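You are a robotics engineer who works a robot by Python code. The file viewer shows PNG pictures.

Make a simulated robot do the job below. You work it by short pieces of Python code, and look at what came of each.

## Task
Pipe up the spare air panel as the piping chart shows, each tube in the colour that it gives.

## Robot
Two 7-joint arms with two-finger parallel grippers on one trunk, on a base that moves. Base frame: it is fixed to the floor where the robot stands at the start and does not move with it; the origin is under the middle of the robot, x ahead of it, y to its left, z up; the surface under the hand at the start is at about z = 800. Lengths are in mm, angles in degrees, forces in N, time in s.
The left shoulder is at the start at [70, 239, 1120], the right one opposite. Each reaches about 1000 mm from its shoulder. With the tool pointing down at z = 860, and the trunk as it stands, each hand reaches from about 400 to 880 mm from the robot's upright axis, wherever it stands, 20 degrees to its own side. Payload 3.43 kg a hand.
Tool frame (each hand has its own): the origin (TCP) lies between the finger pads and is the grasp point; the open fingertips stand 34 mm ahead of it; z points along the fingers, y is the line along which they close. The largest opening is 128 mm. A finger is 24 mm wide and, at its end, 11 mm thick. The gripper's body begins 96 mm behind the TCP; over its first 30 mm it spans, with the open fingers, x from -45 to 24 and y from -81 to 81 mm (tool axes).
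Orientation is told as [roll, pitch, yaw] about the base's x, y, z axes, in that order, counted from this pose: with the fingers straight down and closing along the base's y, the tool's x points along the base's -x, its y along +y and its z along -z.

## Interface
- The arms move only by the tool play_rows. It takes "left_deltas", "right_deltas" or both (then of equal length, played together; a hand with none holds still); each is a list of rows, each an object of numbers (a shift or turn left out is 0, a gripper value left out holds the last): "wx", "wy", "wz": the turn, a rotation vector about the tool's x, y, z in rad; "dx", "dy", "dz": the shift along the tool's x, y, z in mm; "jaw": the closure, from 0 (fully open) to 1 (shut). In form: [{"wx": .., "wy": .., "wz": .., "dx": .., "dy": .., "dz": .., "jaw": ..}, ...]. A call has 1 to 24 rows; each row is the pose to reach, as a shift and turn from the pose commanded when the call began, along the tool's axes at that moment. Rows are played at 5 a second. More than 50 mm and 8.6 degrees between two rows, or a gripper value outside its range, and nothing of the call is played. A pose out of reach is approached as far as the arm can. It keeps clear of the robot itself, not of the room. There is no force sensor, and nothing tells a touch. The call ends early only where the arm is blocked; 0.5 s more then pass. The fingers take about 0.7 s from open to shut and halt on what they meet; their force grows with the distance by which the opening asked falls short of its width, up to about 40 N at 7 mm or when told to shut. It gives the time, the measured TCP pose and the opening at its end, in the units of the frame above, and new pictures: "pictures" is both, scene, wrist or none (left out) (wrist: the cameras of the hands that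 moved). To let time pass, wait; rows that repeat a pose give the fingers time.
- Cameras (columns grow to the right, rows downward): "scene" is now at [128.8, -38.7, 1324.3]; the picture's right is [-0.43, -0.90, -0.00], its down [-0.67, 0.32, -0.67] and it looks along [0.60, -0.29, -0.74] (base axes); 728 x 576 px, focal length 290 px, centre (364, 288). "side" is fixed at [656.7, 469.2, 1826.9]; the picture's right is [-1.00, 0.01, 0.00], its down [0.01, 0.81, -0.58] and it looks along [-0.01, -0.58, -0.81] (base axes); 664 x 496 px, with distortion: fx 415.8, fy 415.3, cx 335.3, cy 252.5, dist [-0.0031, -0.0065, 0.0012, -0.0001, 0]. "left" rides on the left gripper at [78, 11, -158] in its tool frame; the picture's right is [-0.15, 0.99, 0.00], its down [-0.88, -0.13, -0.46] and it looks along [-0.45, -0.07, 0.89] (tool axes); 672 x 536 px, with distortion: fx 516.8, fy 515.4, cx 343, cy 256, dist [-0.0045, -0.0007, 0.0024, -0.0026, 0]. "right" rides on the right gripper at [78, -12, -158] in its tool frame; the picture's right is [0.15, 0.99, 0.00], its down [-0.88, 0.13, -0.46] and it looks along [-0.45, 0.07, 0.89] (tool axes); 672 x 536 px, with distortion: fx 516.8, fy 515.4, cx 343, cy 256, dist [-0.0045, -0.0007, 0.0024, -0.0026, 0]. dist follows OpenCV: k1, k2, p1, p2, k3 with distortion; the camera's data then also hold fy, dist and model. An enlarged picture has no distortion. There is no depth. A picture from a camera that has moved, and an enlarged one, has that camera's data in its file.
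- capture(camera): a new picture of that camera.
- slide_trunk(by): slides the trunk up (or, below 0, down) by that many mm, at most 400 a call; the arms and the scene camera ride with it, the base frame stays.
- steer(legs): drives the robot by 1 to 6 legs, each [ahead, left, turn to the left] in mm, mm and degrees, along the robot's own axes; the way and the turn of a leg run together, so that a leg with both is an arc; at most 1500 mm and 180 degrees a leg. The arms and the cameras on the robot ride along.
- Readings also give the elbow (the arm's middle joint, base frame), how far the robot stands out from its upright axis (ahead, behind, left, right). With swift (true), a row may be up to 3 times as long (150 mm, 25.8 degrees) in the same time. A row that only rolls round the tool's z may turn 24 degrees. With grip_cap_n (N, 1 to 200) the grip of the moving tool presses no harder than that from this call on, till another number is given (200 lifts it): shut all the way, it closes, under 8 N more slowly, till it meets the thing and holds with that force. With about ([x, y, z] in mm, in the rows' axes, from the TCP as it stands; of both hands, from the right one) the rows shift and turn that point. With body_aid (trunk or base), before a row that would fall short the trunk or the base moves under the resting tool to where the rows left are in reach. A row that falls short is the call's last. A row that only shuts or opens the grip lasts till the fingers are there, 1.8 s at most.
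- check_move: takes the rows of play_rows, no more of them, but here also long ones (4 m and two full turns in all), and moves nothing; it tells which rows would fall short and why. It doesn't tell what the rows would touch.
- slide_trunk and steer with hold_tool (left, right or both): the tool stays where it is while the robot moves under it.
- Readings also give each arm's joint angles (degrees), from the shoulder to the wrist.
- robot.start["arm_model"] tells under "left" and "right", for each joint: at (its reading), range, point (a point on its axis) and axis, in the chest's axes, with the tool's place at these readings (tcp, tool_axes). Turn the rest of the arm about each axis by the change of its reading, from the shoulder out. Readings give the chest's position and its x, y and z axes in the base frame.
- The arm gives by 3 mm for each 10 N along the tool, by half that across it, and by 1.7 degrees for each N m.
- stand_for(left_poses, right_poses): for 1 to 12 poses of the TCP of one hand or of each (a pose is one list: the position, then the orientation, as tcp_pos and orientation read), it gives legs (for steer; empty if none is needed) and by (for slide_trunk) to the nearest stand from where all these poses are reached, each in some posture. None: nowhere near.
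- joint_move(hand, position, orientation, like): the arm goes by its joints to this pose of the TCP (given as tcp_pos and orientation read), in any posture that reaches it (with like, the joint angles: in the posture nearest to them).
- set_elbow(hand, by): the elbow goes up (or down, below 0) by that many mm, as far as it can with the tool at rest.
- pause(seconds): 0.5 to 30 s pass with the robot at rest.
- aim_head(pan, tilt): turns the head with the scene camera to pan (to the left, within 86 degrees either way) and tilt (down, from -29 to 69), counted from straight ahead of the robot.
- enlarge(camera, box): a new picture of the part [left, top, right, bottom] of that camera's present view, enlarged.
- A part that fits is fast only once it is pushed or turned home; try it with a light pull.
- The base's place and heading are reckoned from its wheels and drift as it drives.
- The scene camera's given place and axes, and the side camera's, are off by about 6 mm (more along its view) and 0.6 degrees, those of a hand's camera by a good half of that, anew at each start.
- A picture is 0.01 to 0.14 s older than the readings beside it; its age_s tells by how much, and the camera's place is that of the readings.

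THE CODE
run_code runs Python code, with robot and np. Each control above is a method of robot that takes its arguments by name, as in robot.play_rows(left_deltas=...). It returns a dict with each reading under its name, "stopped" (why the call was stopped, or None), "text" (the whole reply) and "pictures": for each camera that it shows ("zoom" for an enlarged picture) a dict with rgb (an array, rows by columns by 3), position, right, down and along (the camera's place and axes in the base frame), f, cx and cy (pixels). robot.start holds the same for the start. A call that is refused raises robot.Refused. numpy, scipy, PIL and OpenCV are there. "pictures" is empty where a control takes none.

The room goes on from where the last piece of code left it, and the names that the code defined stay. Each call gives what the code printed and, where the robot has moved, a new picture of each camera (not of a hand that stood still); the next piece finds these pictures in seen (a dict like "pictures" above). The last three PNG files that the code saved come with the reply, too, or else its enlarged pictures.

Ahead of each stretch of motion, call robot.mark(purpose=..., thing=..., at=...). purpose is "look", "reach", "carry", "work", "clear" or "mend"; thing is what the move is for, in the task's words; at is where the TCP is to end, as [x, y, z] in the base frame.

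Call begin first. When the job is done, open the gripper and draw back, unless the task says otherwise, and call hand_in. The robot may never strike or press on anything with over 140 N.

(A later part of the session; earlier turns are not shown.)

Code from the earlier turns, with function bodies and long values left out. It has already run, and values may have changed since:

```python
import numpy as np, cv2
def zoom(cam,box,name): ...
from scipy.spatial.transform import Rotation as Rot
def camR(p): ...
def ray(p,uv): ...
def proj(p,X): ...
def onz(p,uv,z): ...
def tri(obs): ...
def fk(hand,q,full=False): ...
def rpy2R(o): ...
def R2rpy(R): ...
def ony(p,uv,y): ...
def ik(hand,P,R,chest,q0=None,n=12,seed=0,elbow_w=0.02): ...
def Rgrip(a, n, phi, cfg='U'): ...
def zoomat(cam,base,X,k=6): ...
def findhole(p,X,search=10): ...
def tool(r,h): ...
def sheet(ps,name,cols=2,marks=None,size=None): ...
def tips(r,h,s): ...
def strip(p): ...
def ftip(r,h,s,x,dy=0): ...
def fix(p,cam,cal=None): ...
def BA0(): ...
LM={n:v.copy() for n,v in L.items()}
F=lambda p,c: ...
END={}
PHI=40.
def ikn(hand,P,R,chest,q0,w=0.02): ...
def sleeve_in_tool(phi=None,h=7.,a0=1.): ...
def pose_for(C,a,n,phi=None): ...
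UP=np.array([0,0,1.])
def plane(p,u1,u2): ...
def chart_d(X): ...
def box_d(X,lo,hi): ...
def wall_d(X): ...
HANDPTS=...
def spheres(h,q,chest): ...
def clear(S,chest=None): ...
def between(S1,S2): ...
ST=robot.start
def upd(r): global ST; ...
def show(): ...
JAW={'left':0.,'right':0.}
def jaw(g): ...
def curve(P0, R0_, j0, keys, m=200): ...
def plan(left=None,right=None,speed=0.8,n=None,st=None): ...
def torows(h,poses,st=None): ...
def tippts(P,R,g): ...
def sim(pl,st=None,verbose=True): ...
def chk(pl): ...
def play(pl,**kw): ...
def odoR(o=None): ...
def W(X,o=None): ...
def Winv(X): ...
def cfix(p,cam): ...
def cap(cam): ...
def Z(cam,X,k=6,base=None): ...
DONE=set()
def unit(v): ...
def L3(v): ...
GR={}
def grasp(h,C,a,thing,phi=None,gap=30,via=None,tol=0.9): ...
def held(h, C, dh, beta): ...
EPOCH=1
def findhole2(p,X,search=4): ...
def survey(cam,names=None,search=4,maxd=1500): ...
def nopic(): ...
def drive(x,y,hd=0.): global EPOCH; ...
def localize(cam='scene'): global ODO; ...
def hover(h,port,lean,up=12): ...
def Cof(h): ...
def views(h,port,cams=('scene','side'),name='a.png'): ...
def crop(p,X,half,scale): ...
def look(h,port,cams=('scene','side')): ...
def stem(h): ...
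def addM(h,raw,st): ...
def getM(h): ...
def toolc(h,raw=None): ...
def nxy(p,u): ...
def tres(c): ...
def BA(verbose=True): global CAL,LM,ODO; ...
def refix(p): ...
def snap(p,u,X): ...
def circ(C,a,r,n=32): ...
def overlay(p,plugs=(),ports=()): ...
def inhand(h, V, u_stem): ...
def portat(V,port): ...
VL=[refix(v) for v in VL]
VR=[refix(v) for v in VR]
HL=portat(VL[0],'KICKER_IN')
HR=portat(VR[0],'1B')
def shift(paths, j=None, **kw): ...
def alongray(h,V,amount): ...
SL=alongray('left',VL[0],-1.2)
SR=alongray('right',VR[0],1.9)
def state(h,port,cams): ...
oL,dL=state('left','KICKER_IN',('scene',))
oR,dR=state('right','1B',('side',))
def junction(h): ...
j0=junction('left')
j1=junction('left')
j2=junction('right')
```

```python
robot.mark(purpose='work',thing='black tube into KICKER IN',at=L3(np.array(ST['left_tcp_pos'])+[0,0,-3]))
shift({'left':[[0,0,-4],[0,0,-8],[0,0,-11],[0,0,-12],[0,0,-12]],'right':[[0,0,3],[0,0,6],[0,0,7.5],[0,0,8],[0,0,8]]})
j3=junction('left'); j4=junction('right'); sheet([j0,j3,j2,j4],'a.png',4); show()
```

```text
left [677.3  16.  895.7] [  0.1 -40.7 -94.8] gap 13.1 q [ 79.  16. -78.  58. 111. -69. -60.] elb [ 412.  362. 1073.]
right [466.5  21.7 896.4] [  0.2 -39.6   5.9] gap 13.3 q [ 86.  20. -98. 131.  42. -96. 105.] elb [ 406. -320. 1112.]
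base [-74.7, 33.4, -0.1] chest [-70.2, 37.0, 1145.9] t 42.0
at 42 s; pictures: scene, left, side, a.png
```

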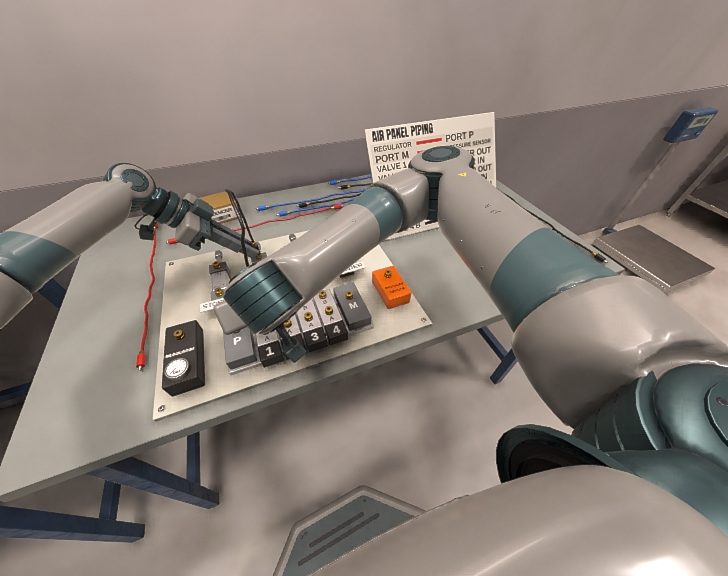

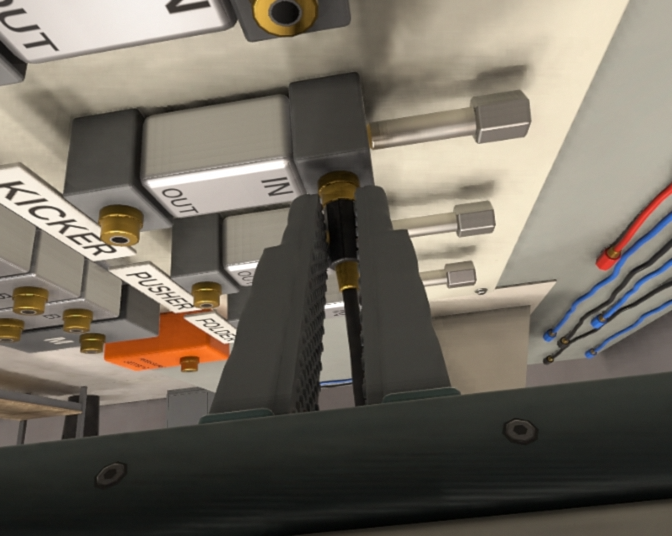

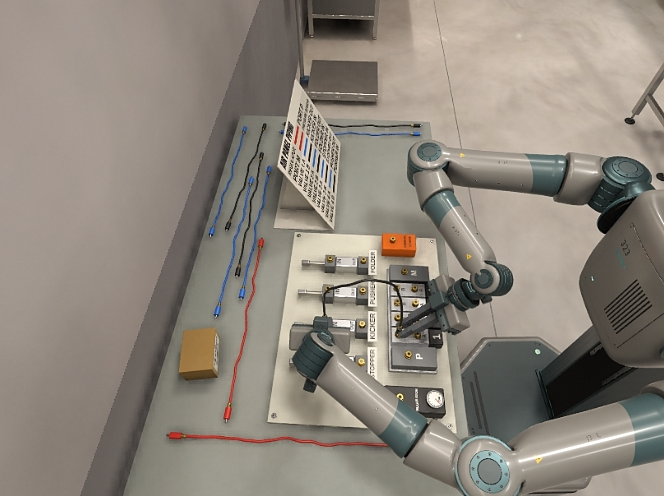

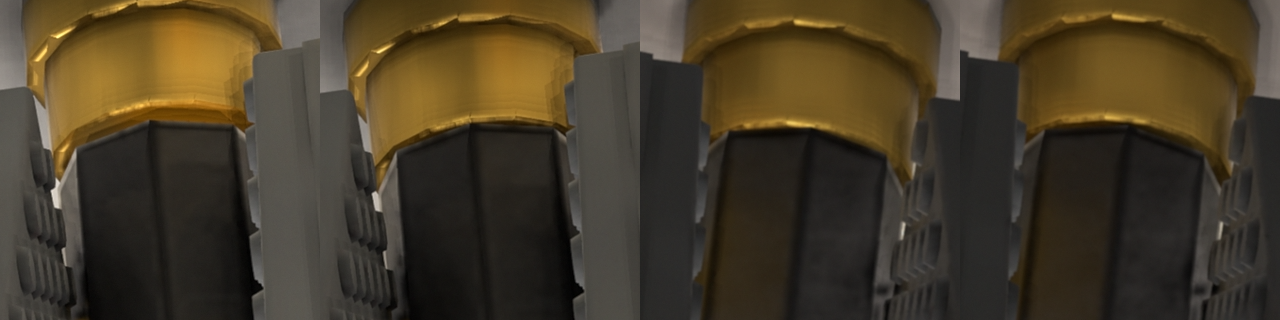

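```python
def rows_w(h,ps):
    R=tool(ST,h)[1]; out=[]
    for p in ps:
        d_=dict(zip(('dx','dy','dz'),map(float,R.T@np.array(p[:3],float))))
        if len(p)>3: d_['jaw']=float(p[3]); JAW[h]=float(p[3])
        out.append(d_)
    return out
def shift(paths,**kw):
    r=upd(robot.play_rows(**{h+'_deltas':rows_w(h,ps) for h,ps in paths.items()},**kw))
    if r.get('stopped'): raise RuntimeError(r['stopped'])
    return r
robot.mark(purpose='work',thing='black tube, light pull',at=L3(ST['left_tcp_pos']))
shift({'left':[[0,0,5],[0,0,9],[0,0,11.5],[0,0,11.5]],'right':[[0,0,-2],[0,0,-3],[0,0,-3],[0,0,-3]]})
j5=junction('left'); print(ST['left_orientation'],ST['left_tcp_pos'])
robot.mark(purpose='clear',thing='black tube',at=L3(ST['left_tcp_pos']))
shift({'left':[[0,0,-2,jaw(30)]]*2,'right':[[0,0,0,jaw(30)]]*2})
j6=junction('left'); j7=junction('right'); sheet([j5,j6,j7],'a.png',3); show()
```

```text
[-0.1, -39.5, -94.5] [677.3, 15.6, 899.5]
left [677.2  14.7 900.2] [  0.4 -40.2 -94.6] gap 30.0 q [ 80.  17. -78.  59. 110. -69. -59.] elb [ 406.  366. 1076.]
right [464.3  21.3 896.7] [  0.1 -40.1   5.6] gap 30.3 q [ 86.  19. -98. 131.  42. -97. 106.] elb [ 407. -318. 1112.]
base [-74.7, 33.3, -0.1] chest [-71.0, 35.1, 1144.9] t 43.9
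at 44 s; pictures: scene, right, left, side, a.png
```

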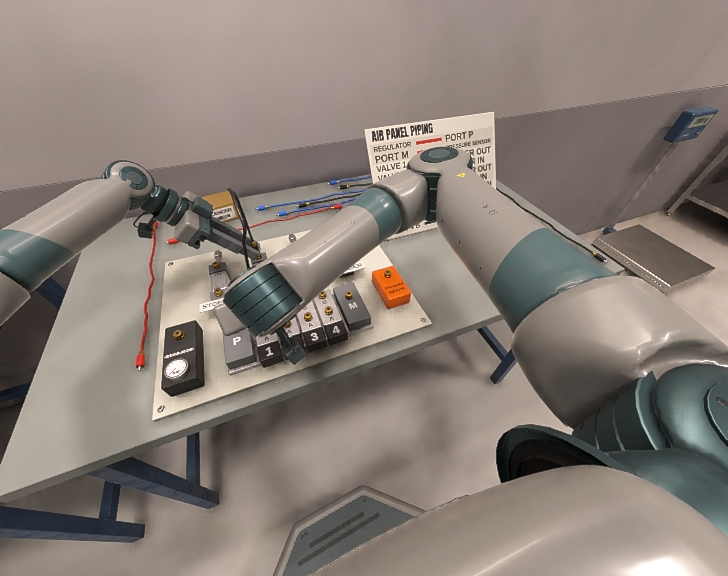

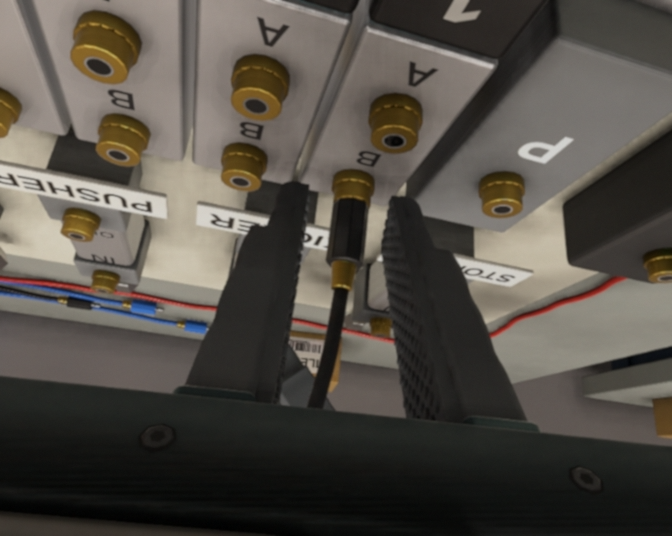

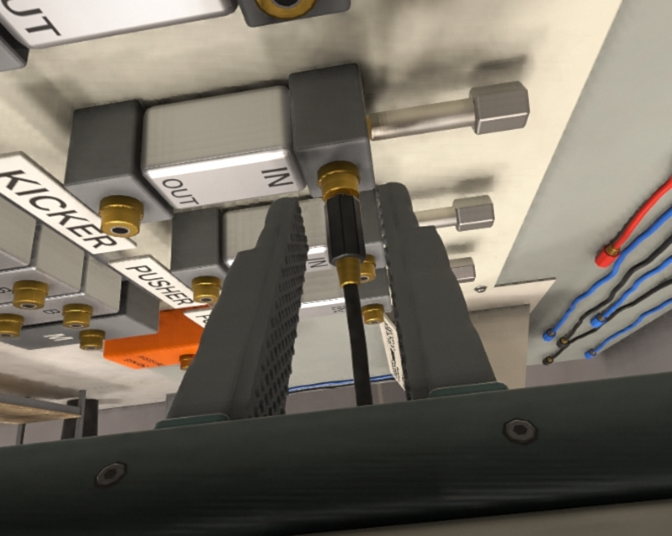

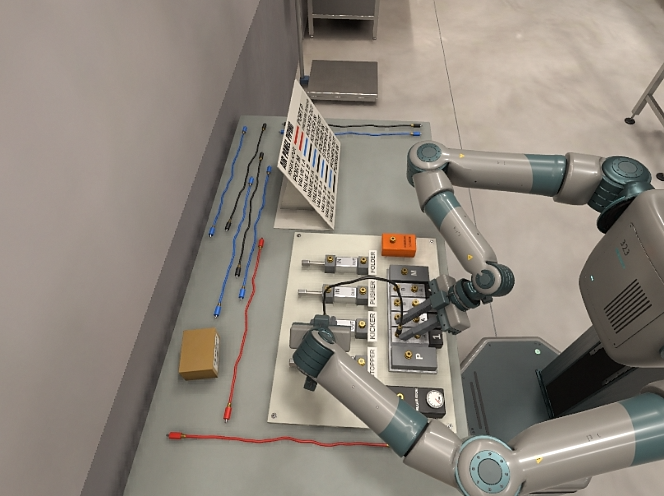

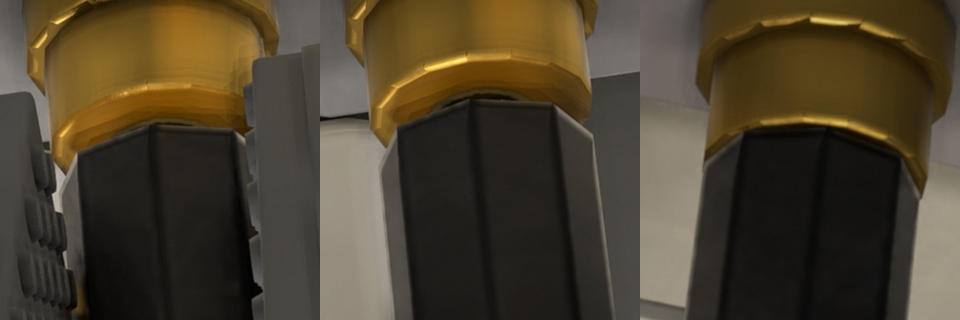

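```python
robot.mark(purpose='mend',thing='black tube into KICKER IN',at=L3(np.array(ST['left_tcp_pos'])+[0,0,-3]))
shift({'left':[[0,0,0,1]]}); ja=junction('left'); print(ST['left_tcp_pos'],ST['left_orientation'])
shift({'left':[[0,0,-5],[0,0,-9],[0,0,-13],[0,0,-14],[0,0,-14]]}); jb=junction('left'); print(ST['left_tcp_pos'],ST['left_orientation'])
shift({'left':[[0,0,6],[0,0,11],[0,0,14],[0,0,16],[0,0,16]]}); jc=junction('left'); print(ST['left_tcp_pos'],ST['left_orientation'])
sheet([ja,jb,jc],'a.png',3)
```

```text
[677.4, 14.5, 900.1] [0.4, -40.3, -94.6]
[677.8, 15.8, 896.4] [0.5, -41.4, -94.8]
[676.5, 13.9, 896.3] [0.2, -39.7, -94.4]
at 47 s; pictures: scene, left, side, a.png
```

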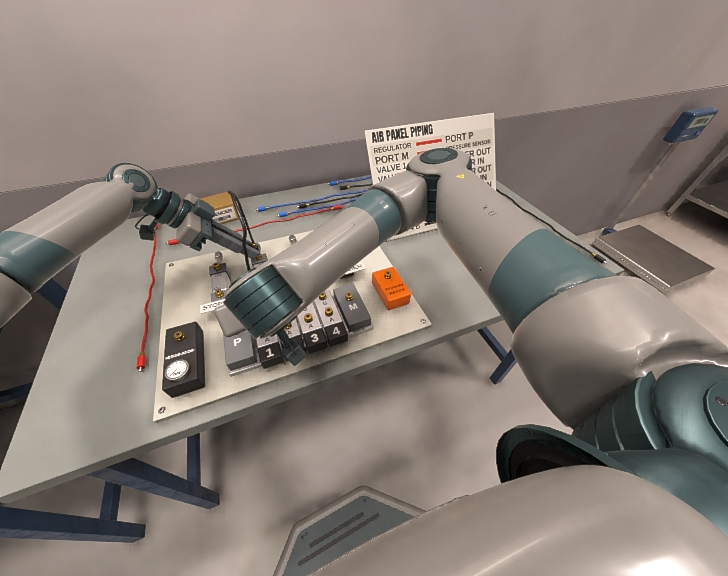

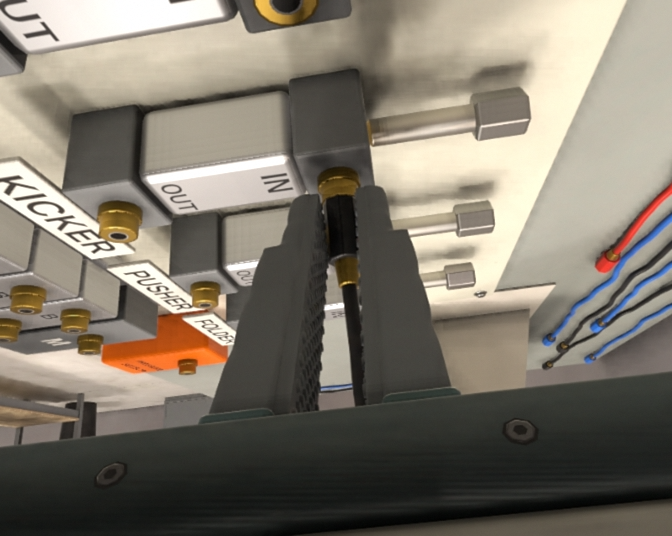

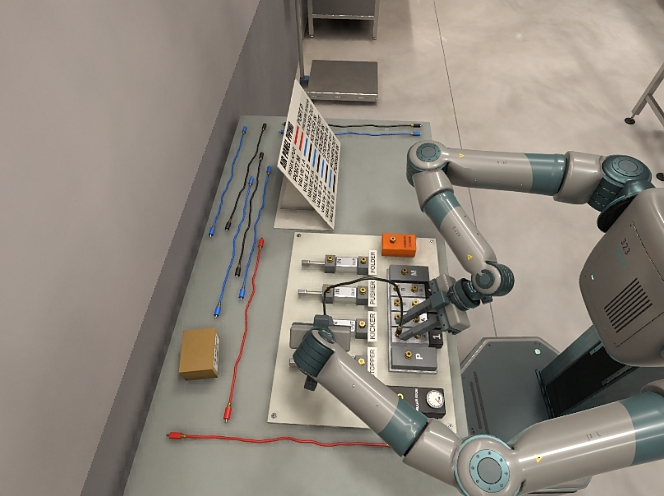

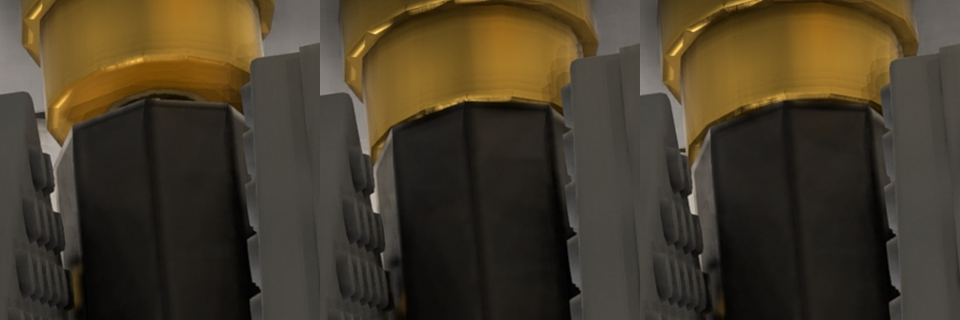

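```python
robot.mark(purpose='work',thing='black tube into valve 1 B',at=L3(ST['right_tcp_pos']))
shift({'left':[[0,0,-5,jaw(30)]],'right':[[0,0,0,1]]}); ja=junction('right'); print(ST['right_tcp_pos'],ST['right_orientation'])
shift({'right':[[0,0,-4],[0,0,-8],[0,0,-11],[0,0,-11]]}); jb=junction('right'); print(ST['right_tcp_pos'],ST['right_orientation'])
shift({'right':[[0,0,6],[0,0,12],[0,0,16],[0,0,16]]}); jc=junction('right'); print(ST['right_tcp_pos'],ST['right_orientation'])
sheet([ja,jb,jc,junction('left')],'a.png',4)
```

```text
[465.0, 20.7, 899.8] [0.3, -40.1, 5.8]
[462.7, 21.2, 897.9] [0.3, -41.5, 5.7]
[464.3, 20.6, 900.5] [0.2, -39.4, 5.8]
at 50 s; pictures: scene, right, left, side, a.png
```

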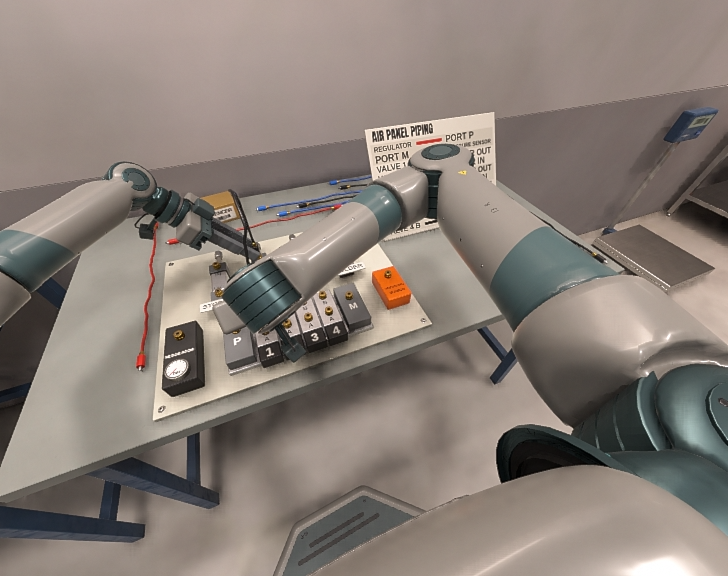

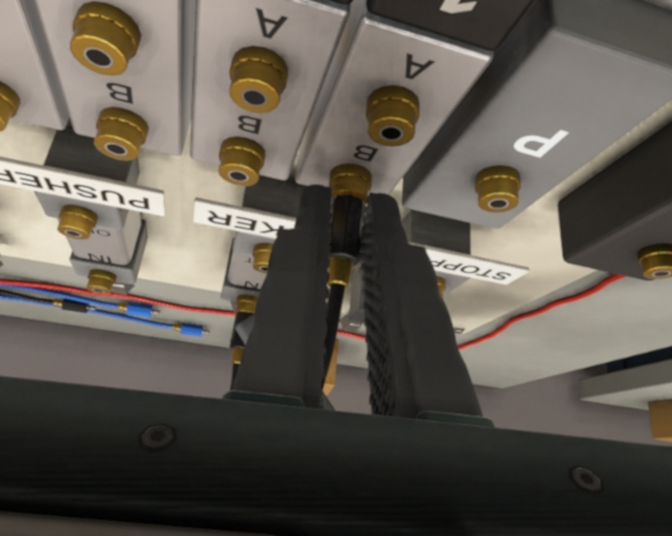

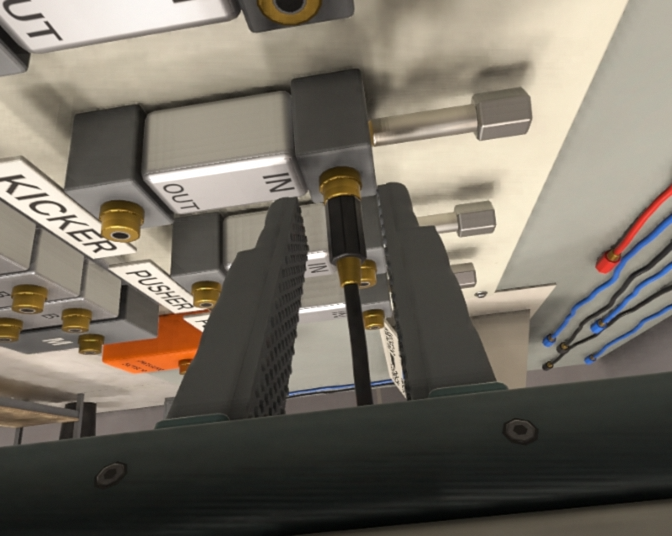

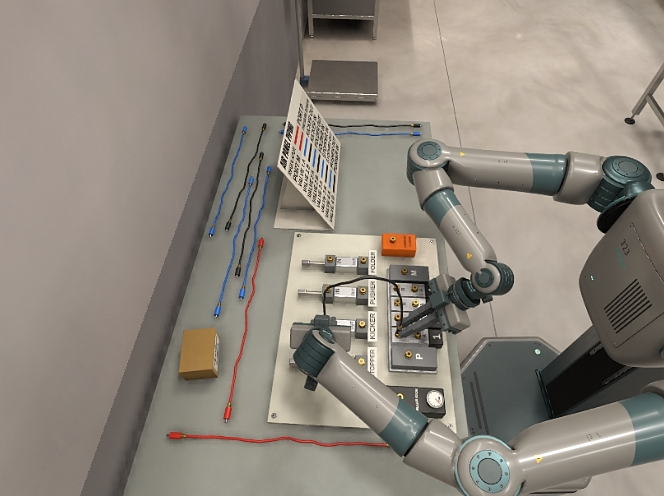

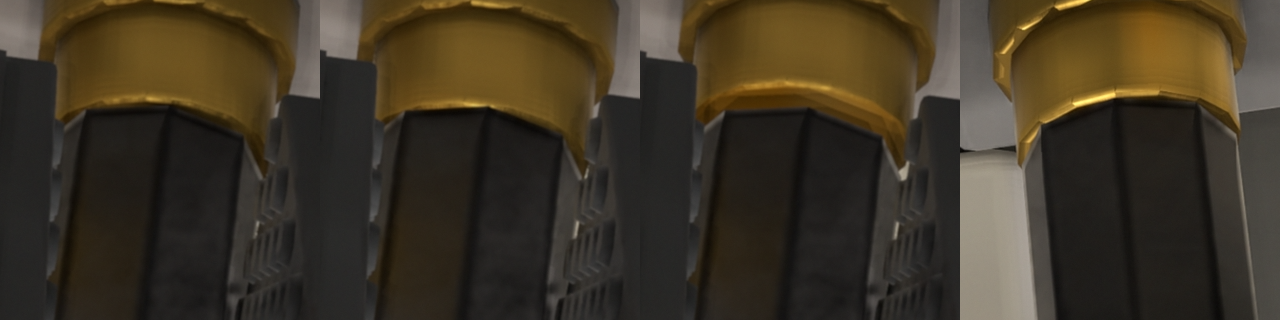

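```python
robot.mark(purpose='mend',thing='black tube into valve 1 B',at=L3(np.array(ST['right_tcp_pos'])+[0,0,-1]))
shift({'right':[[0,0,-6],[0,0,-11],[0,0,-15],[0,0,-15],[0,0,-9],[0,0,-6]]})
robot.mark(purpose='clear',thing='black tube',at=L3(ST['right_tcp_pos']))
shift({'right':[[0,0,0,jaw(30)]]}); ja=junction('right'); sheet([ja],'a.png',1)
DONE|={'1B','KICKER_IN'}; ARCH=[('1B','KICKER_IN')]
def arch_pts(a,b,m=25):
    A,B=W(LM[a]),W(LM[b]); dd=np.linalg.norm(A-B); e=unit(B-A); t=np.linspace(0,np.pi,m)
    hh=np.interp(dd,[100,190,290],[200,185,150]); bul=np.interp(dd,[100,190,290],[45,15,0])
    x=-np.cos(t)*(dd/2+bul*np.sin(t)**2*1.6); z=np.sin(t)**.8*hh
    return np.vstack([(A+B)/2+np.outer(x,e)+np.outer(z+36,UP),A+UP*15,B+UP*15])
_clear=clear
def clear(S,chest=None):
    o=_clear(S,chest)
    for a,b in ARCH:
        X=arch_pts(a,b); o[a]=int((np.linalg.norm(S[:,None,:3]-X[None],axis=2)-S[:,None,3]).min())
    return o
def back(h,dist,up=0):
    P,R=tool(ST,h); return P-R[:,2]*dist+UP*up,R
GR['left']['phi']=44; GR['right']['phi']=40
d1=unit(END['red1'][1]-END['red1'][0])
pl=plan(left=[(*back('left',45),jaw(34)),(*held('left',[660,120,960],d1,75),None),(*held('left',[640,190,900],d1,50),None)],
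        right=[(*back('right',45),jaw(34)),(*held('right',[450,-130,960],(-.7,-.7),85),None),(*held('right',[600,-260,910],-d1,50),None)]); sim(pl); chk(pl)
```

```text
sim left 17 {'tipz': (877.1, 0), 'tip_panel': (13.0, 0), '1B': (55.0, 0)} [ 93.  27. -92.  75.  95. -87. -46.]
 sim right 17 {'lim': (1.0, 4), 'tipz': (875.3, 0), 'tip_panel': (11.0, 0)} [ 98.  43. -99.  86.  96. -87. -44.]
 sim both 17 {} 
 check: every row is in reach
at 52 s; pictures: scene, right, side, a.png
```

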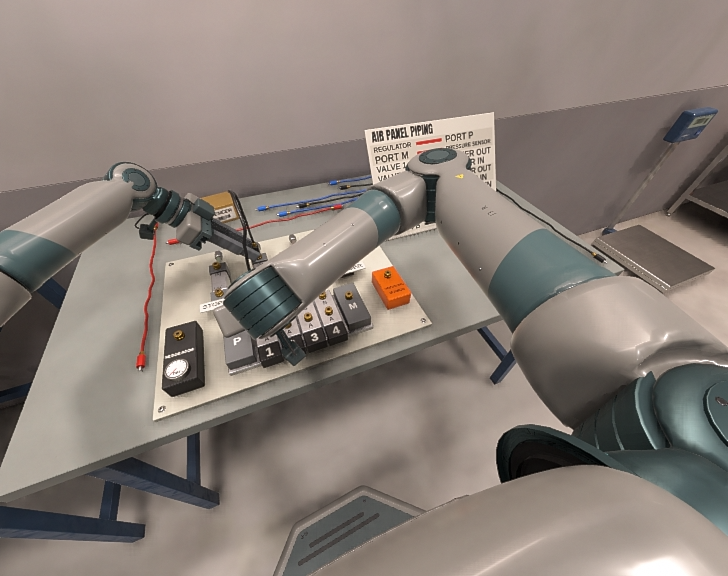

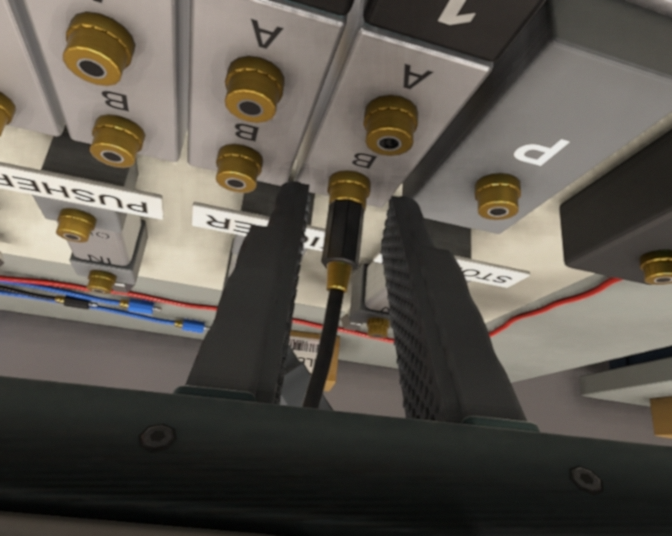

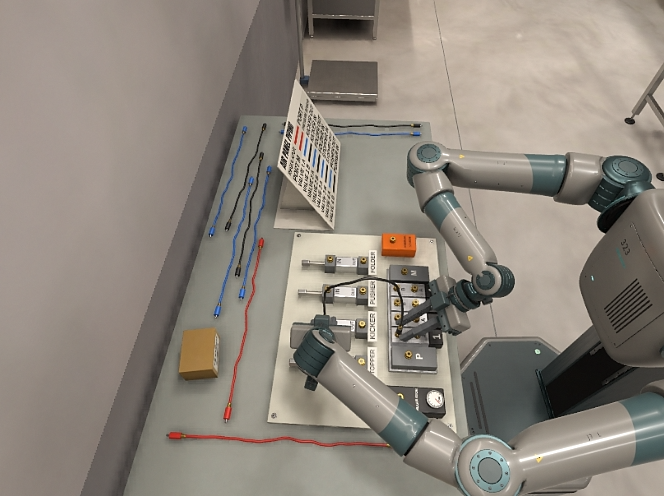

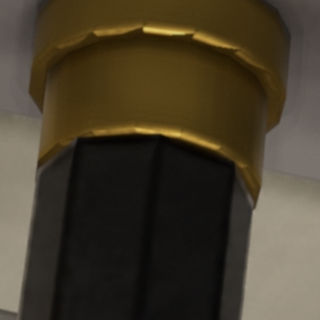

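```python
def testpose(h,PR,chest,q0=None):
    chest=np.array(chest,float); e,q=ikn(h,*PR,chest,q0 if q0 is not None else ([85,8,-120,60,70,-103,-40]),w=.01); S=spheres(h,q,chest)
    print(h,chest,'err',round(e,1),q.round(),'elb',S[len(HANDPTS),:3].round(),{k:v for k,v in clear(S,chest).items() if v<70}); return q
for ch in [(170,0,1220),(200,0,1250),(220,-20,1280)]:
    testpose('left',pose_for(END['red1'][1],d1,UP,44),ch); testpose('right',pose_for(END['red1'][0],-d1,UP,40),ch)
for ch in [(-70,90,1250),(-30,90,1250)]:
    testpose('left',hover('left','REG',(0,1)),ch,[60,40,-80,90,100,-60,-30]); testpose('right',hover('right','P',(-1,-.1)),ch,[80,20,-95,120,45,-98,100])
```

```text
left [ 170.    0. 1220.] err 0.0 [  77.    0. -108.   44.   61. -101.  -45.] elb [ 653.  211. 1118.] {'box': 4, 'table': 64, 'panel': 59}
right [ 170.    0. 1220.] err 0.0 [  81.   12. -116.   57.   67. -102.  -36.] elb [ 654. -298. 1140.] {'table': 56, 'panel': 41}
left [ 200.    0. 1250.] err 0.0 [  77.    2. -112.   52.   63. -100.  -38.] elb [ 682.  229. 1140.] {'box': 4, 'table': 64, 'panel': 59}
right [ 200.    0. 1250.] err 0.0 [  79.   14. -118.   63.   67. -101.  -31.] elb [ 679. -312. 1158.] {'table': 56, 'panel': 41}
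left [ 220.  -20. 1280.] err 0.0 [  75.    6. -113.   57.   62.  -99.  -35.] elb [ 698.  233. 1156.] {'box': 4, 'table': 64, 'panel': 59}
right [ 220.  -20. 1280.] err 0.0 [  76.   12. -118.   63.   67. -101.  -27.] elb [ 696. -320. 1168.] {'table': 56, 'panel': 41}
left [ -70.   90. 1250.] err 0.0 [ 54.  45. -63. 102.  96. -62. -46.] elb [ 266.  614. 1071.] {}
right [ -70.   90. 1250.] err 0.0 [  77.   18. -105.  129.   30.  -96.  108.] elb [ 401. -253. 1153.] {}
left [ -30.   90. 1250.] err 0.0 [ 52.  48. -64. 110.  93. -59. -42.] elb [ 287.  632. 1072.] {}
right [ -30.   90. 1250.] err 0.0 [  79.   15. -110.  134.   31. -100.  116.] elb [ 448. -232. 1161.] {'chest': 55}
at 52 s; pictures: none, as the robot has not moved
```

```python
pl=plan(left=[(*back('left',45),jaw(34)),(*held('left',[660,120,950],d1,75),None),(*held('left',[645,215,890],d1,40),None)],
        right=[(*back('right',45),jaw(34)),(*held('right',[470,-110,950],(-.7,-.7),80),None),(*held('right',[615,-240,890],-d1,45),None)]); sim(pl)
robot.mark(purpose='clear',thing='black tube',at=L3(pl['left'][-1][0])); play(pl)
robot.mark(purpose='reach',thing='red tube',at=L3(pl['left'][-1][0]+[255,-33,95]))
upd(robot.slide_trunk(by=95)); drive(181,0); localize(); show(); nopic()
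```

```text
sim left 17 {'tipz': (877.5, 0), 'tip_panel': (13.0, 0), '1B': (55.0, 0)} [ 94.  24. -97.  74.  91. -90. -45.]
 sim right 17 {'lim': (4.0, 4), 'tipz': (875.6, 0), 'tip_panel': (11.0, 0)} [  97.   37. -101.   83.   93.  -88.  -41.]
 sim both 17 {} 
  left err [ 1.49  1.19 -3.15] 0.33 gap 34.0
  right err [ 0.73 -1.47  1.93] 0.5 gap 33.9
 base [180.4, 0.2, -0.2]
 odo [2.24 1.2  0.02] n 18 res max 0.26 med 0.04
left [ 907.6  182.8 1012.6] [ -0.2   5.7 -94.1] gap 34.0 q [ 95.  25. -98.  74.  92. -90. -45.] elb [ 651.  394. 1274.]
right [ 873.9 -280.2 1016.1] [ 0.4  5.  86. ] gap 33.9 q [  98.   37. -102.   83.   94.  -88.  -41.] elb [ 609. -470. 1286.]
base [180.4, 0.2, -0.2] chest [189.3, 1.5, 1241.3] t 60.7
at 61 s; pictures: scene, right, left, side, n.png
```

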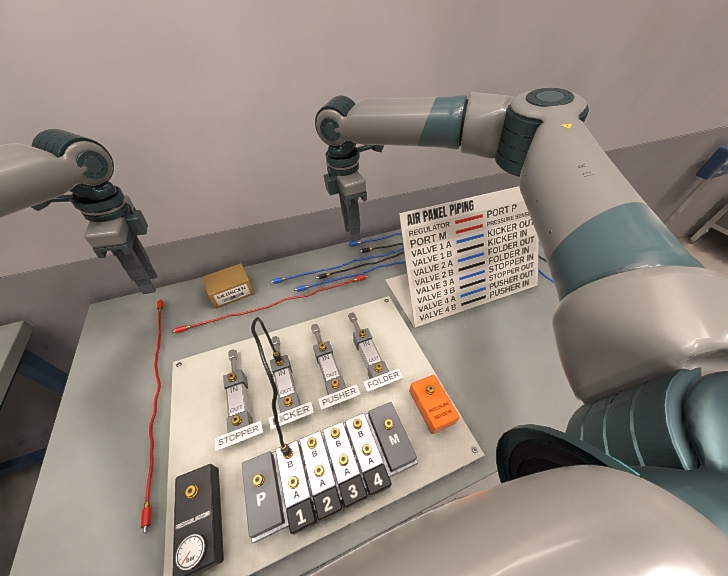

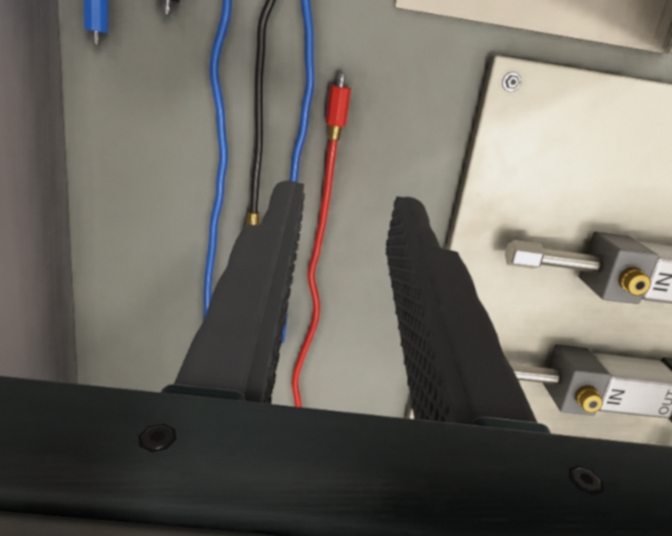

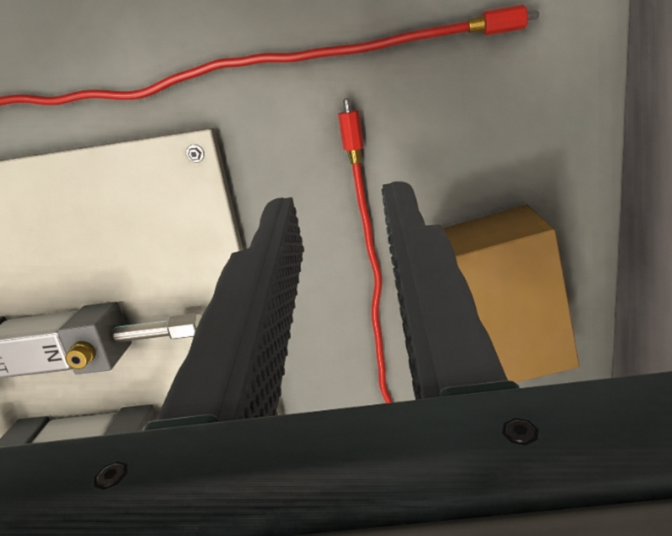

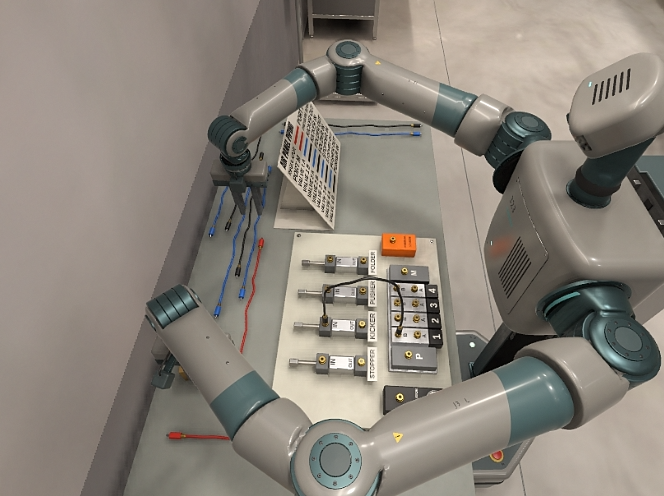

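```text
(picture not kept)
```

```python
ZP=808.3
def cmask(im,col):
    im=cv2.GaussianBlur(im,(0,0),1).astype(float); r,g,b=im[...,0],im[...,1],im[...,2]
    if col=='red': return (r>1.9*g)&(r>1.9*b)&(r>45)
    if col=='blue': return (b>1.6*r)&(b>1.2*g)&(b>45)
    if col=='brass': return ((r-b)>0.45*r)&(r>40)&(g>0.55*r)&(g<0.95*r)
    v=im.mean(2); return v<0.62*np.median(v)
def findplug(cam,C0,col,k=5,z=None,aguess=None):
    z=z or ZP; p=Z(cam,C0,k); s=p['f']/np.linalg.norm(C0-p['position']); u0=proj(p,C0)
    m=cmask(p['rgb'],col).astype(np.uint8); ks=int(9*s)|1
    m=cv2.morphologyEx(m,cv2.MORPH_CLOSE,np.ones((5,5))); m=cv2.morphologyEx(m,cv2.MORPH_OPEN,cv2.getStructuringElement(cv2.MORPH_ELLIPSE,(ks,ks)))
    n,lab,st,ce=cv2.connectedComponentsWithStats(m); c=[i for i in range(1,n) if 200<st[i,4]/s/s<650]
    i=min(c,key=lambda i:np.linalg.norm(ce[i]-u0)); C=onz(p,ce[i],z)
    mb=cv2.morphologyEx(cmask(p['rgb'],'brass').astype(np.uint8),cv2.MORPH_CLOSE,np.ones((int(2*s)|1,)*2)); n2,l2,s2,c2=cv2.connectedComponentsWithStats(mb)
    j=min([j for j in range(1,n2) if s2[j,4]/s/s>25],key=lambda j:np.linalg.norm(c2[j]-ce[i])); Fe=onz(p,c2[j],z); a=unit(C-Fe)
    print(' ',cam,'plug',C,'a',a,'d',np.linalg.norm(C-Fe).round(1),'area',round(st[i,4]/s/s),'off',C-C0)
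    return C,a,overlay(crop(p,C,200,1),[(C,a)]) if False else overlay(p,[(C,a)])
CL,aL,o1=findplug('left',W(END['red1'][1]),'red',6); CR,aR,o2=findplug('right',W(END['red1'][0]),'red',6)
sheet([o1,o2,overlay(crop(Z('scene',CL),CL,134,2),[(CL,aL)]),overlay(crop(Z('scene',CR),CR,134,2),[(CR,aR)])],'a.png',4,size=.6)
```

```text
left plug [911.24 198.52 808.3 ] a [-1.   -0.03  0.  ] d 8.2 area 404 off [-0.33  0.4   0.3 ]
  right plug [ 877.3  -306.87  808.3 ] a [-0.06 -1.    0.  ] d 18.4 area 416 off [-0.04  2.48  0.3 ]
at 61 s; pictures: a.png
```

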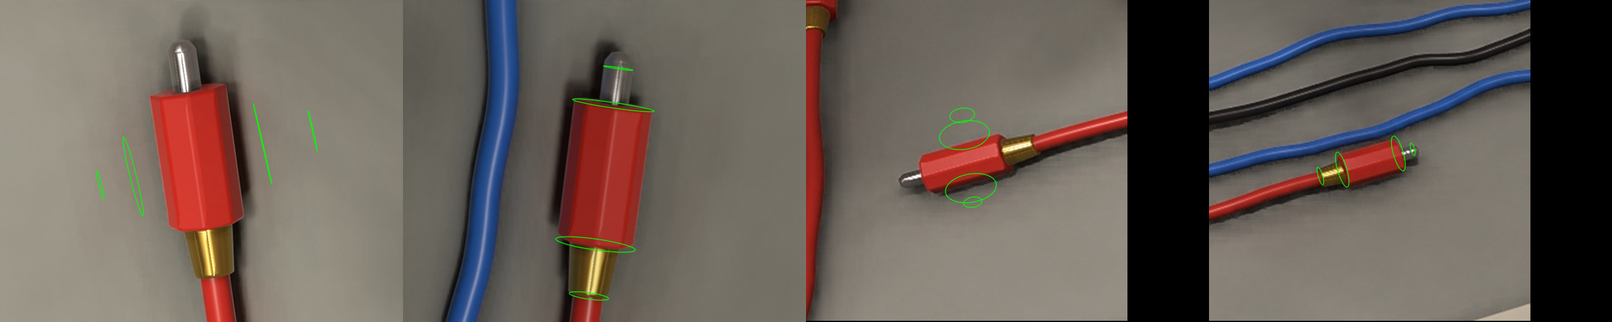

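```python
def findplug(cam,C0,col,k=5,z=None):
    z=z or ZP; p=Z(cam,C0,k); s=p['f']/np.linalg.norm(C0-p['position']); u0=proj(p,C0)
    m=cmask(p['rgb'],col).astype(np.uint8); ks=int(9*s)|1
    m=cv2.morphologyEx(m,cv2.MORPH_CLOSE,np.ones((5,5))); m=cv2.morphologyEx(m,cv2.MORPH_OPEN,cv2.getStructuringElement(cv2.MORPH_ELLIPSE,(ks,ks)))
    n,lab,st,ce=cv2.connectedComponentsWithStats(m); c=[i for i in range(1,n) if 200<st[i,4]/s/s<650]
    i=min(c,key=lambda i:np.linalg.norm(ce[i]-u0)); C=onz(p,ce[i],z); k2=np.ones((int(2*s)|1,)*2)
    mb=cv2.morphologyEx(cmask(p['rgb'],'brass').astype(np.uint8),cv2.MORPH_OPEN,np.ones((int(.8*s)|1,)*2)); mb=cv2.morphologyEx(mb,cv2.MORPH_CLOSE,np.ones((int(3*s)|1,)*2)); n2,l2,s2,c2=cv2.connectedComponentsWithStats(mb)
    j=min([j for j in range(1,n2) if s2[j,4]/s/s>25],key=lambda j:abs(np.linalg.norm(onz(p,c2[j],z)-C)-18)); Fe=onz(p,c2[j],z); a=unit(C-Fe)
    print(' ',cam,'plug',C,'a',a,'d',np.linalg.norm(C-Fe).round(1),'area',round(st[i,4]/s/s),'off',C-C0)
    return C,a,overlay(p,[(C,a)])
CL,aL,o1=findplug('left',W(END['red1'][1]),'red',6); assert aL[1]>.98
def grasp(h,C,a,thing,phi=None,gap=30,via=None,other=None,run=True):
    P,R=pose_for(C,a,UP,phi); GR[h]=dict(phi=phi or PHI,C=np.array(C),a=unit(a))
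    keys=(via or [])+[(P+UP*22,R,jaw(gap)),(P,R,jaw(gap))]
    pl=plan(**{h:keys},speed=.65); pl[h].append(pl[h][-1]); w=sim(pl)
    if not run: chk(pl); return
    robot.mark(purpose='reach',thing=thing,at=L3(P)); play(pl)
    shift({h:[[0,0,0,1]]}); print('  gap',ST[h+'_finger_gap'])
    Pm,Rm=toolc(h); s,ax=sleeve_in_tool(phi); d_=Rm.T@(C-Pm)-s; GR[h]['dn']=float(d_@np.cross([0,1,0],ax)); print('  in tool: along',(d_@ax).round(2),'normal',round(GR[h]['dn'],2),'side',d_[1].round(2))
    assert 11<ST[h+'_finger_gap']<16
grasp('left',CL,aL,'red tube',phi=44,gap=32,via=[(*pose_for(CL+UP*70,aL,UP,46),jaw(32))])
sheet([junction('left')],'a.png')
```

```text
left plug [911.24 198.52 808.3 ] a [0.07 1.   0.  ] d 18.2 area 404 off [-0.33  0.4   0.3 ]
 sim left 12 {'tipz': (801.3, 10), 'box': (4.0, 10)} [  80.   -0. -119.   48.   71.  -97.  -39.]
 sim both 12 {} 
  left err [-3.4   1.87 -0.05] 0.2 gap 33.1
  gap 13.7
  in tool: along -1.88 normal 0.97 side 3.65
at 65 s; pictures: scene, left, side, a.png
```

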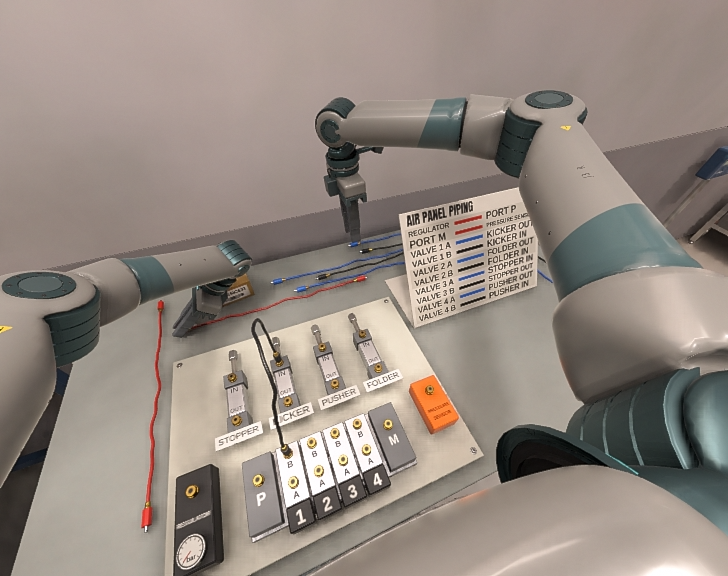

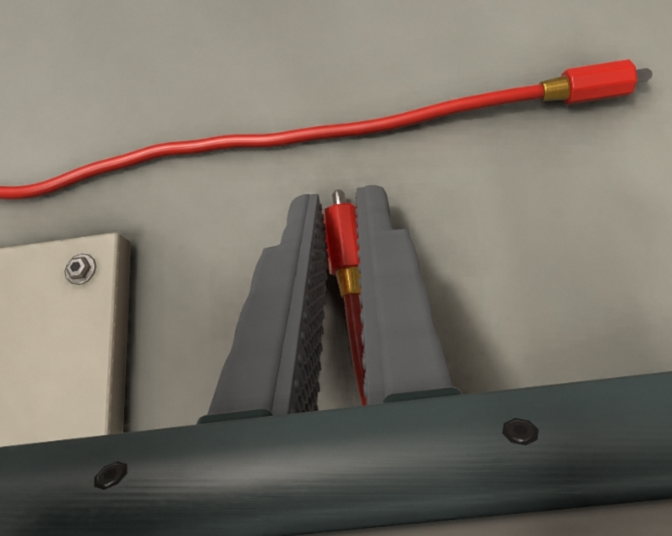

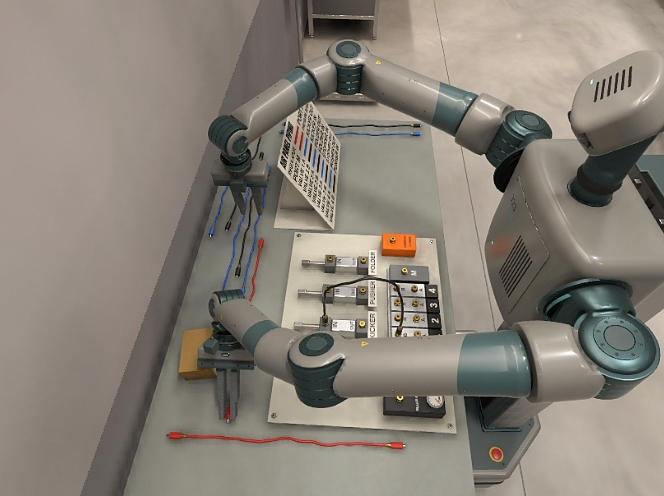

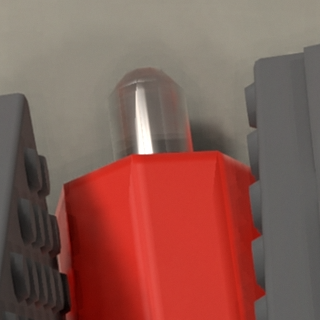

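```python
CMD={h:tool(ST,h) for h in('left','right')}
def blend(h,k):
    P,R=CMD[h]; Pm,Rm=tool(ST,h)
    CMD[h]=(P+k*(Pm-P),R@Rot.from_rotvec(k*Rot.from_matrix(R.T@Rm).as_rotvec()).as_matrix())
def resync():
    for h in CMD: CMD[h]=tool(ST,h)
def torows(h,poses,st=None):
    P0,R0_=CMD[h]; rows=[]
    for P,R,J in poses:
        dd=R0_.T@(P-P0); w=Rot.from_matrix(R0_.T@R).as_rotvec()
        rows.append(dict(dx=float(dd[0]),dy=float(dd[1]),dz=float(dd[2]),wx=float(w[0]),wy=float(w[1]),wz=float(w[2]),jaw=float(np.clip(J,0,1))))
    return rows
def play(pl,k_upd=.35,**kw):
    N=len(next(iter(pl.values()))); k=int(np.ceil(N/24)); b=np.linspace(0,N,k+1).round().astype(int)
    for i in range(k):
        r=upd(robot.play_rows(**{h+'_deltas':torows(h,pl[h][b[i]:b[i+1]]) for h in pl},**kw))
        for h in pl:
            Pt,Rt,J=pl[h][b[i+1]-1]; JAW[h]=float(J); P,R=tool(ST,h); e=np.linalg.norm(P-Pt); ea=np.degrees(Rot.from_matrix(R.T@Rt).magnitude())
            if i==k-1 or e>5: print(' ',h,'err',P-Pt,round(ea,2),'gap',ST[h+'_finger_gap'])
            CMD[h]=(Pt,Rt); blend(h,k_upd)
            if e>12 and k_upd and not r.get('stopped'): r['stopped']='short'; print(r['text'][:400])
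        if r.get('stopped'): resync(); raise RuntimeError('stopped: '+str(r['stopped']))
    return r
def shift(paths,**kw):
    rows={}
    for h,ps in paths.items():
        R=CMD[h][1]; rows[h+'_deltas']=[]
        for p in ps:
            d_=dict(zip(('dx','dy','dz'),map(float,R.T@np.array(p[:3],float))))
            if len(p)>3: d_['jaw']=float(p[3]); JAW[h]=float(p[3])
            rows[h+'_deltas'].append(d_)
    r=upd(robot.play_rows(**rows,**kw))
    for h,ps in paths.items(): CMD[h]=(CMD[h][0]+np.array(ps[-1][:3],float),CMD[h][1])
    if r.get('stopped'): resync(); raise RuntimeError(r['stopped'])
    return r
def drive(x,y,hd=0.):
    global EPOCH
    bx,by,th=ST['robot x, y, heading']; c,s=np.cos(np.radians(th)),np.sin(np.radians(th)); dx,dy=x-bx,y-by
    r=upd(robot.steer(legs=[[float(c*dx+s*dy),float(-s*dx+c*dy),float(hd-th) if abs(hd-th)>1 else 0.]])); EPOCH+=1
    nx,ny,nt=ST['robot x, y, heading']; Rz=Rot.from_euler('z',nt-th,degrees=True).as_matrix()
    for h in CMD: CMD[h]=(Rz@(CMD[h][0]-[bx,by,0])+[nx,ny,0],Rz@CMD[h][1]); blend(h,.4)
    if r.get('stopped'): resync(); raise RuntimeError(r['stopped'])
    print(' base',ST['robot x, y, heading'])
def trunk(by):
    upd(robot.slide_trunk(by=by))
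    for h in CMD: CMD[h]=(CMD[h][0]+UP*by,CMD[h][1]); blend(h,.6)
_plan=plan
def plan(left=None,right=None,speed=0.8,n=None,st=None):
    if st is None:
        st=dict(ST)
        for h in CMD: st[h+'_tcp_pos']=CMD[h][0]; st[h+'_orientation']=R2rpy(CMD[h][1])
    return _plan(left,right,speed,n,st)
PRh,RRh=pose_for(CR+UP*40,aR,UP,40); GR['right']['phi']=40
pl=plan(left=[(*held('left',CL+[0,-3,22],aL,14),1),(*held('left',CL+[-3,-35,60],aL,50),1)],right=[(*pose_for(CR+UP*110,aR,UP,66),jaw(32)),(PRh,RRh,jaw(30))]); sim(pl)
robot.mark(purpose='reach',thing='red tube',at=L3(PRh)); play(pl)
CR,aR,o2=findplug('right',CR,'red',4); sheet([o2],'a.png',size=.6)
```

```text
sim left 10 {'tipz': (804.5, 0), 'tip_box': (47.0, 9), 'box': (12.0, 0), 'panel': (59.0, 0)} [ 82.  26. -94.  70.  89. -78. -50.]
 sim right 10 {'tipz': (841.3, 9), 'panel': (54.0, 9)} [  85.   13. -121.   64.   73. -101.  -32.]
 sim both 10 {} 
  left err [1.   0.07 0.75] 0.26 gap 13.6
  right err [0.63 1.57 0.55] 0.25 gap 30.4
  right plug [ 874.15 -311.63  808.3 ] a [-0.05 -1.    0.  ] d 18.9 area 336 off [-3.15 -4.77  0.  ]
at 68 s; pictures: scene, right, left, side, a.png
```

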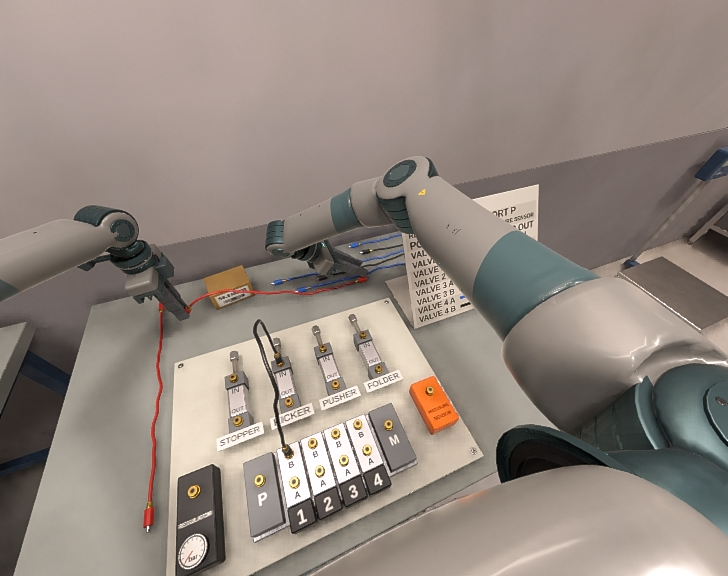

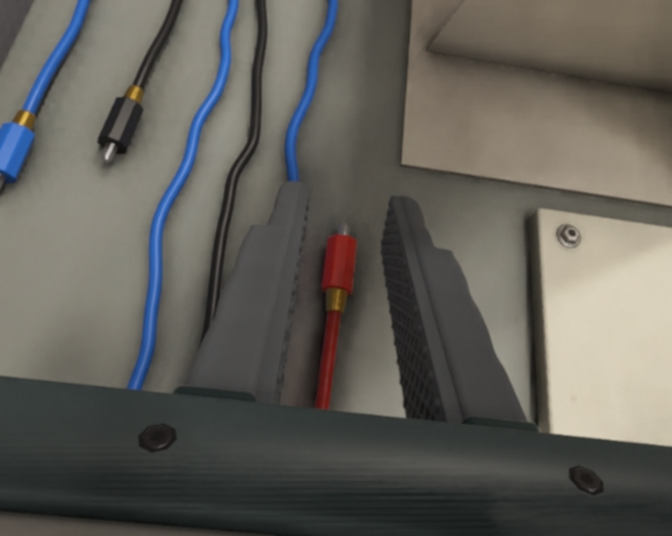

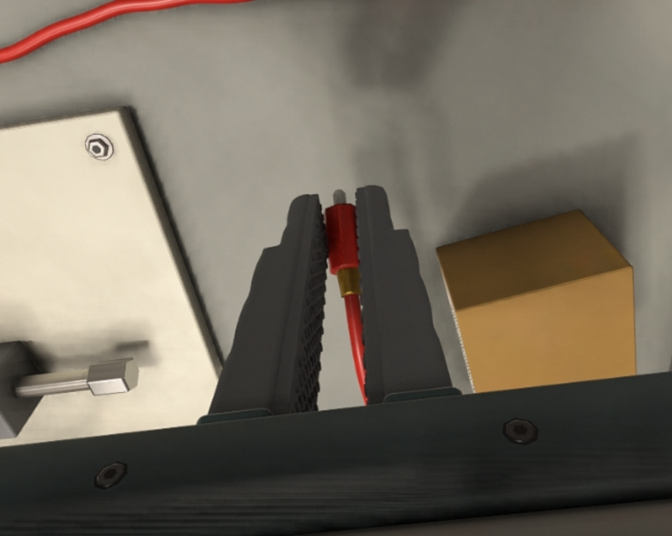

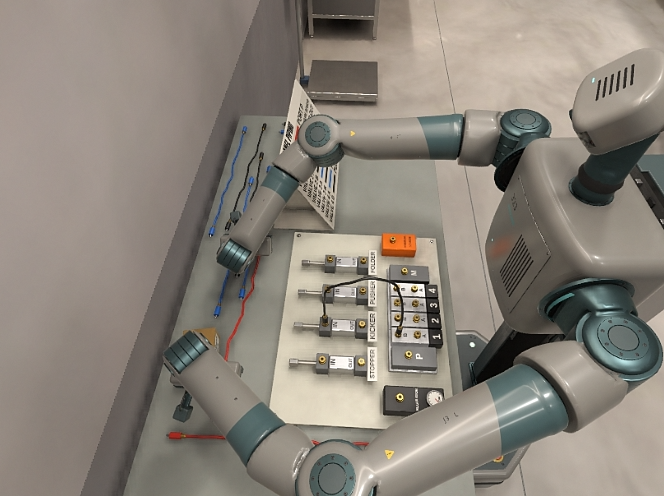

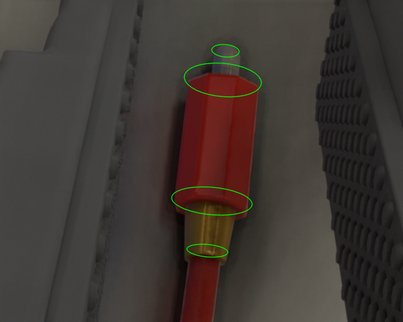

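```python
CR=CR-aR*1.0
grasp('right',CR,aR,'red tube',phi=40,gap=25)
pl=plan(left=[(*held('left',[905,160,910],aL,58),1),(*held('left',[850,290,1010],aL,90),1)],right=[(*held('right',CR+[0,12,55],aR,12),1),(*held('right',[835,60,1010],aR,90),1)]); sim(pl); chk(pl)
sheet([junction('right')],'a.png')
```

```text
sim right 4 {'tipz': (801.3, 2), 'table': (56.0, 2), 'panel': (38.0, 1)} [  81.   12. -122.   61.   70.  -98.  -32.]
 sim both 4 {} 
  right err [-0.22  0.32  0.95] 0.53 gap 24.8
  gap 13.2
  in tool: along -1.05 normal -2.95 side -2.73
 sim left 16 {'tipz': (872.2, 0), 'tip_box': (49.0, 0)} [ 75.  52. -73.  74. 122. -81. -76.]
 sim right 16 {'tipz': (814.3, 0), 'panel': (39.0, 0)} [ 81.  27. -82.  91. 100. -58. -29.]
 sim both 16 {} 
 check: every row is in reach
at 70 s; pictures: scene, right, side, a.png
```

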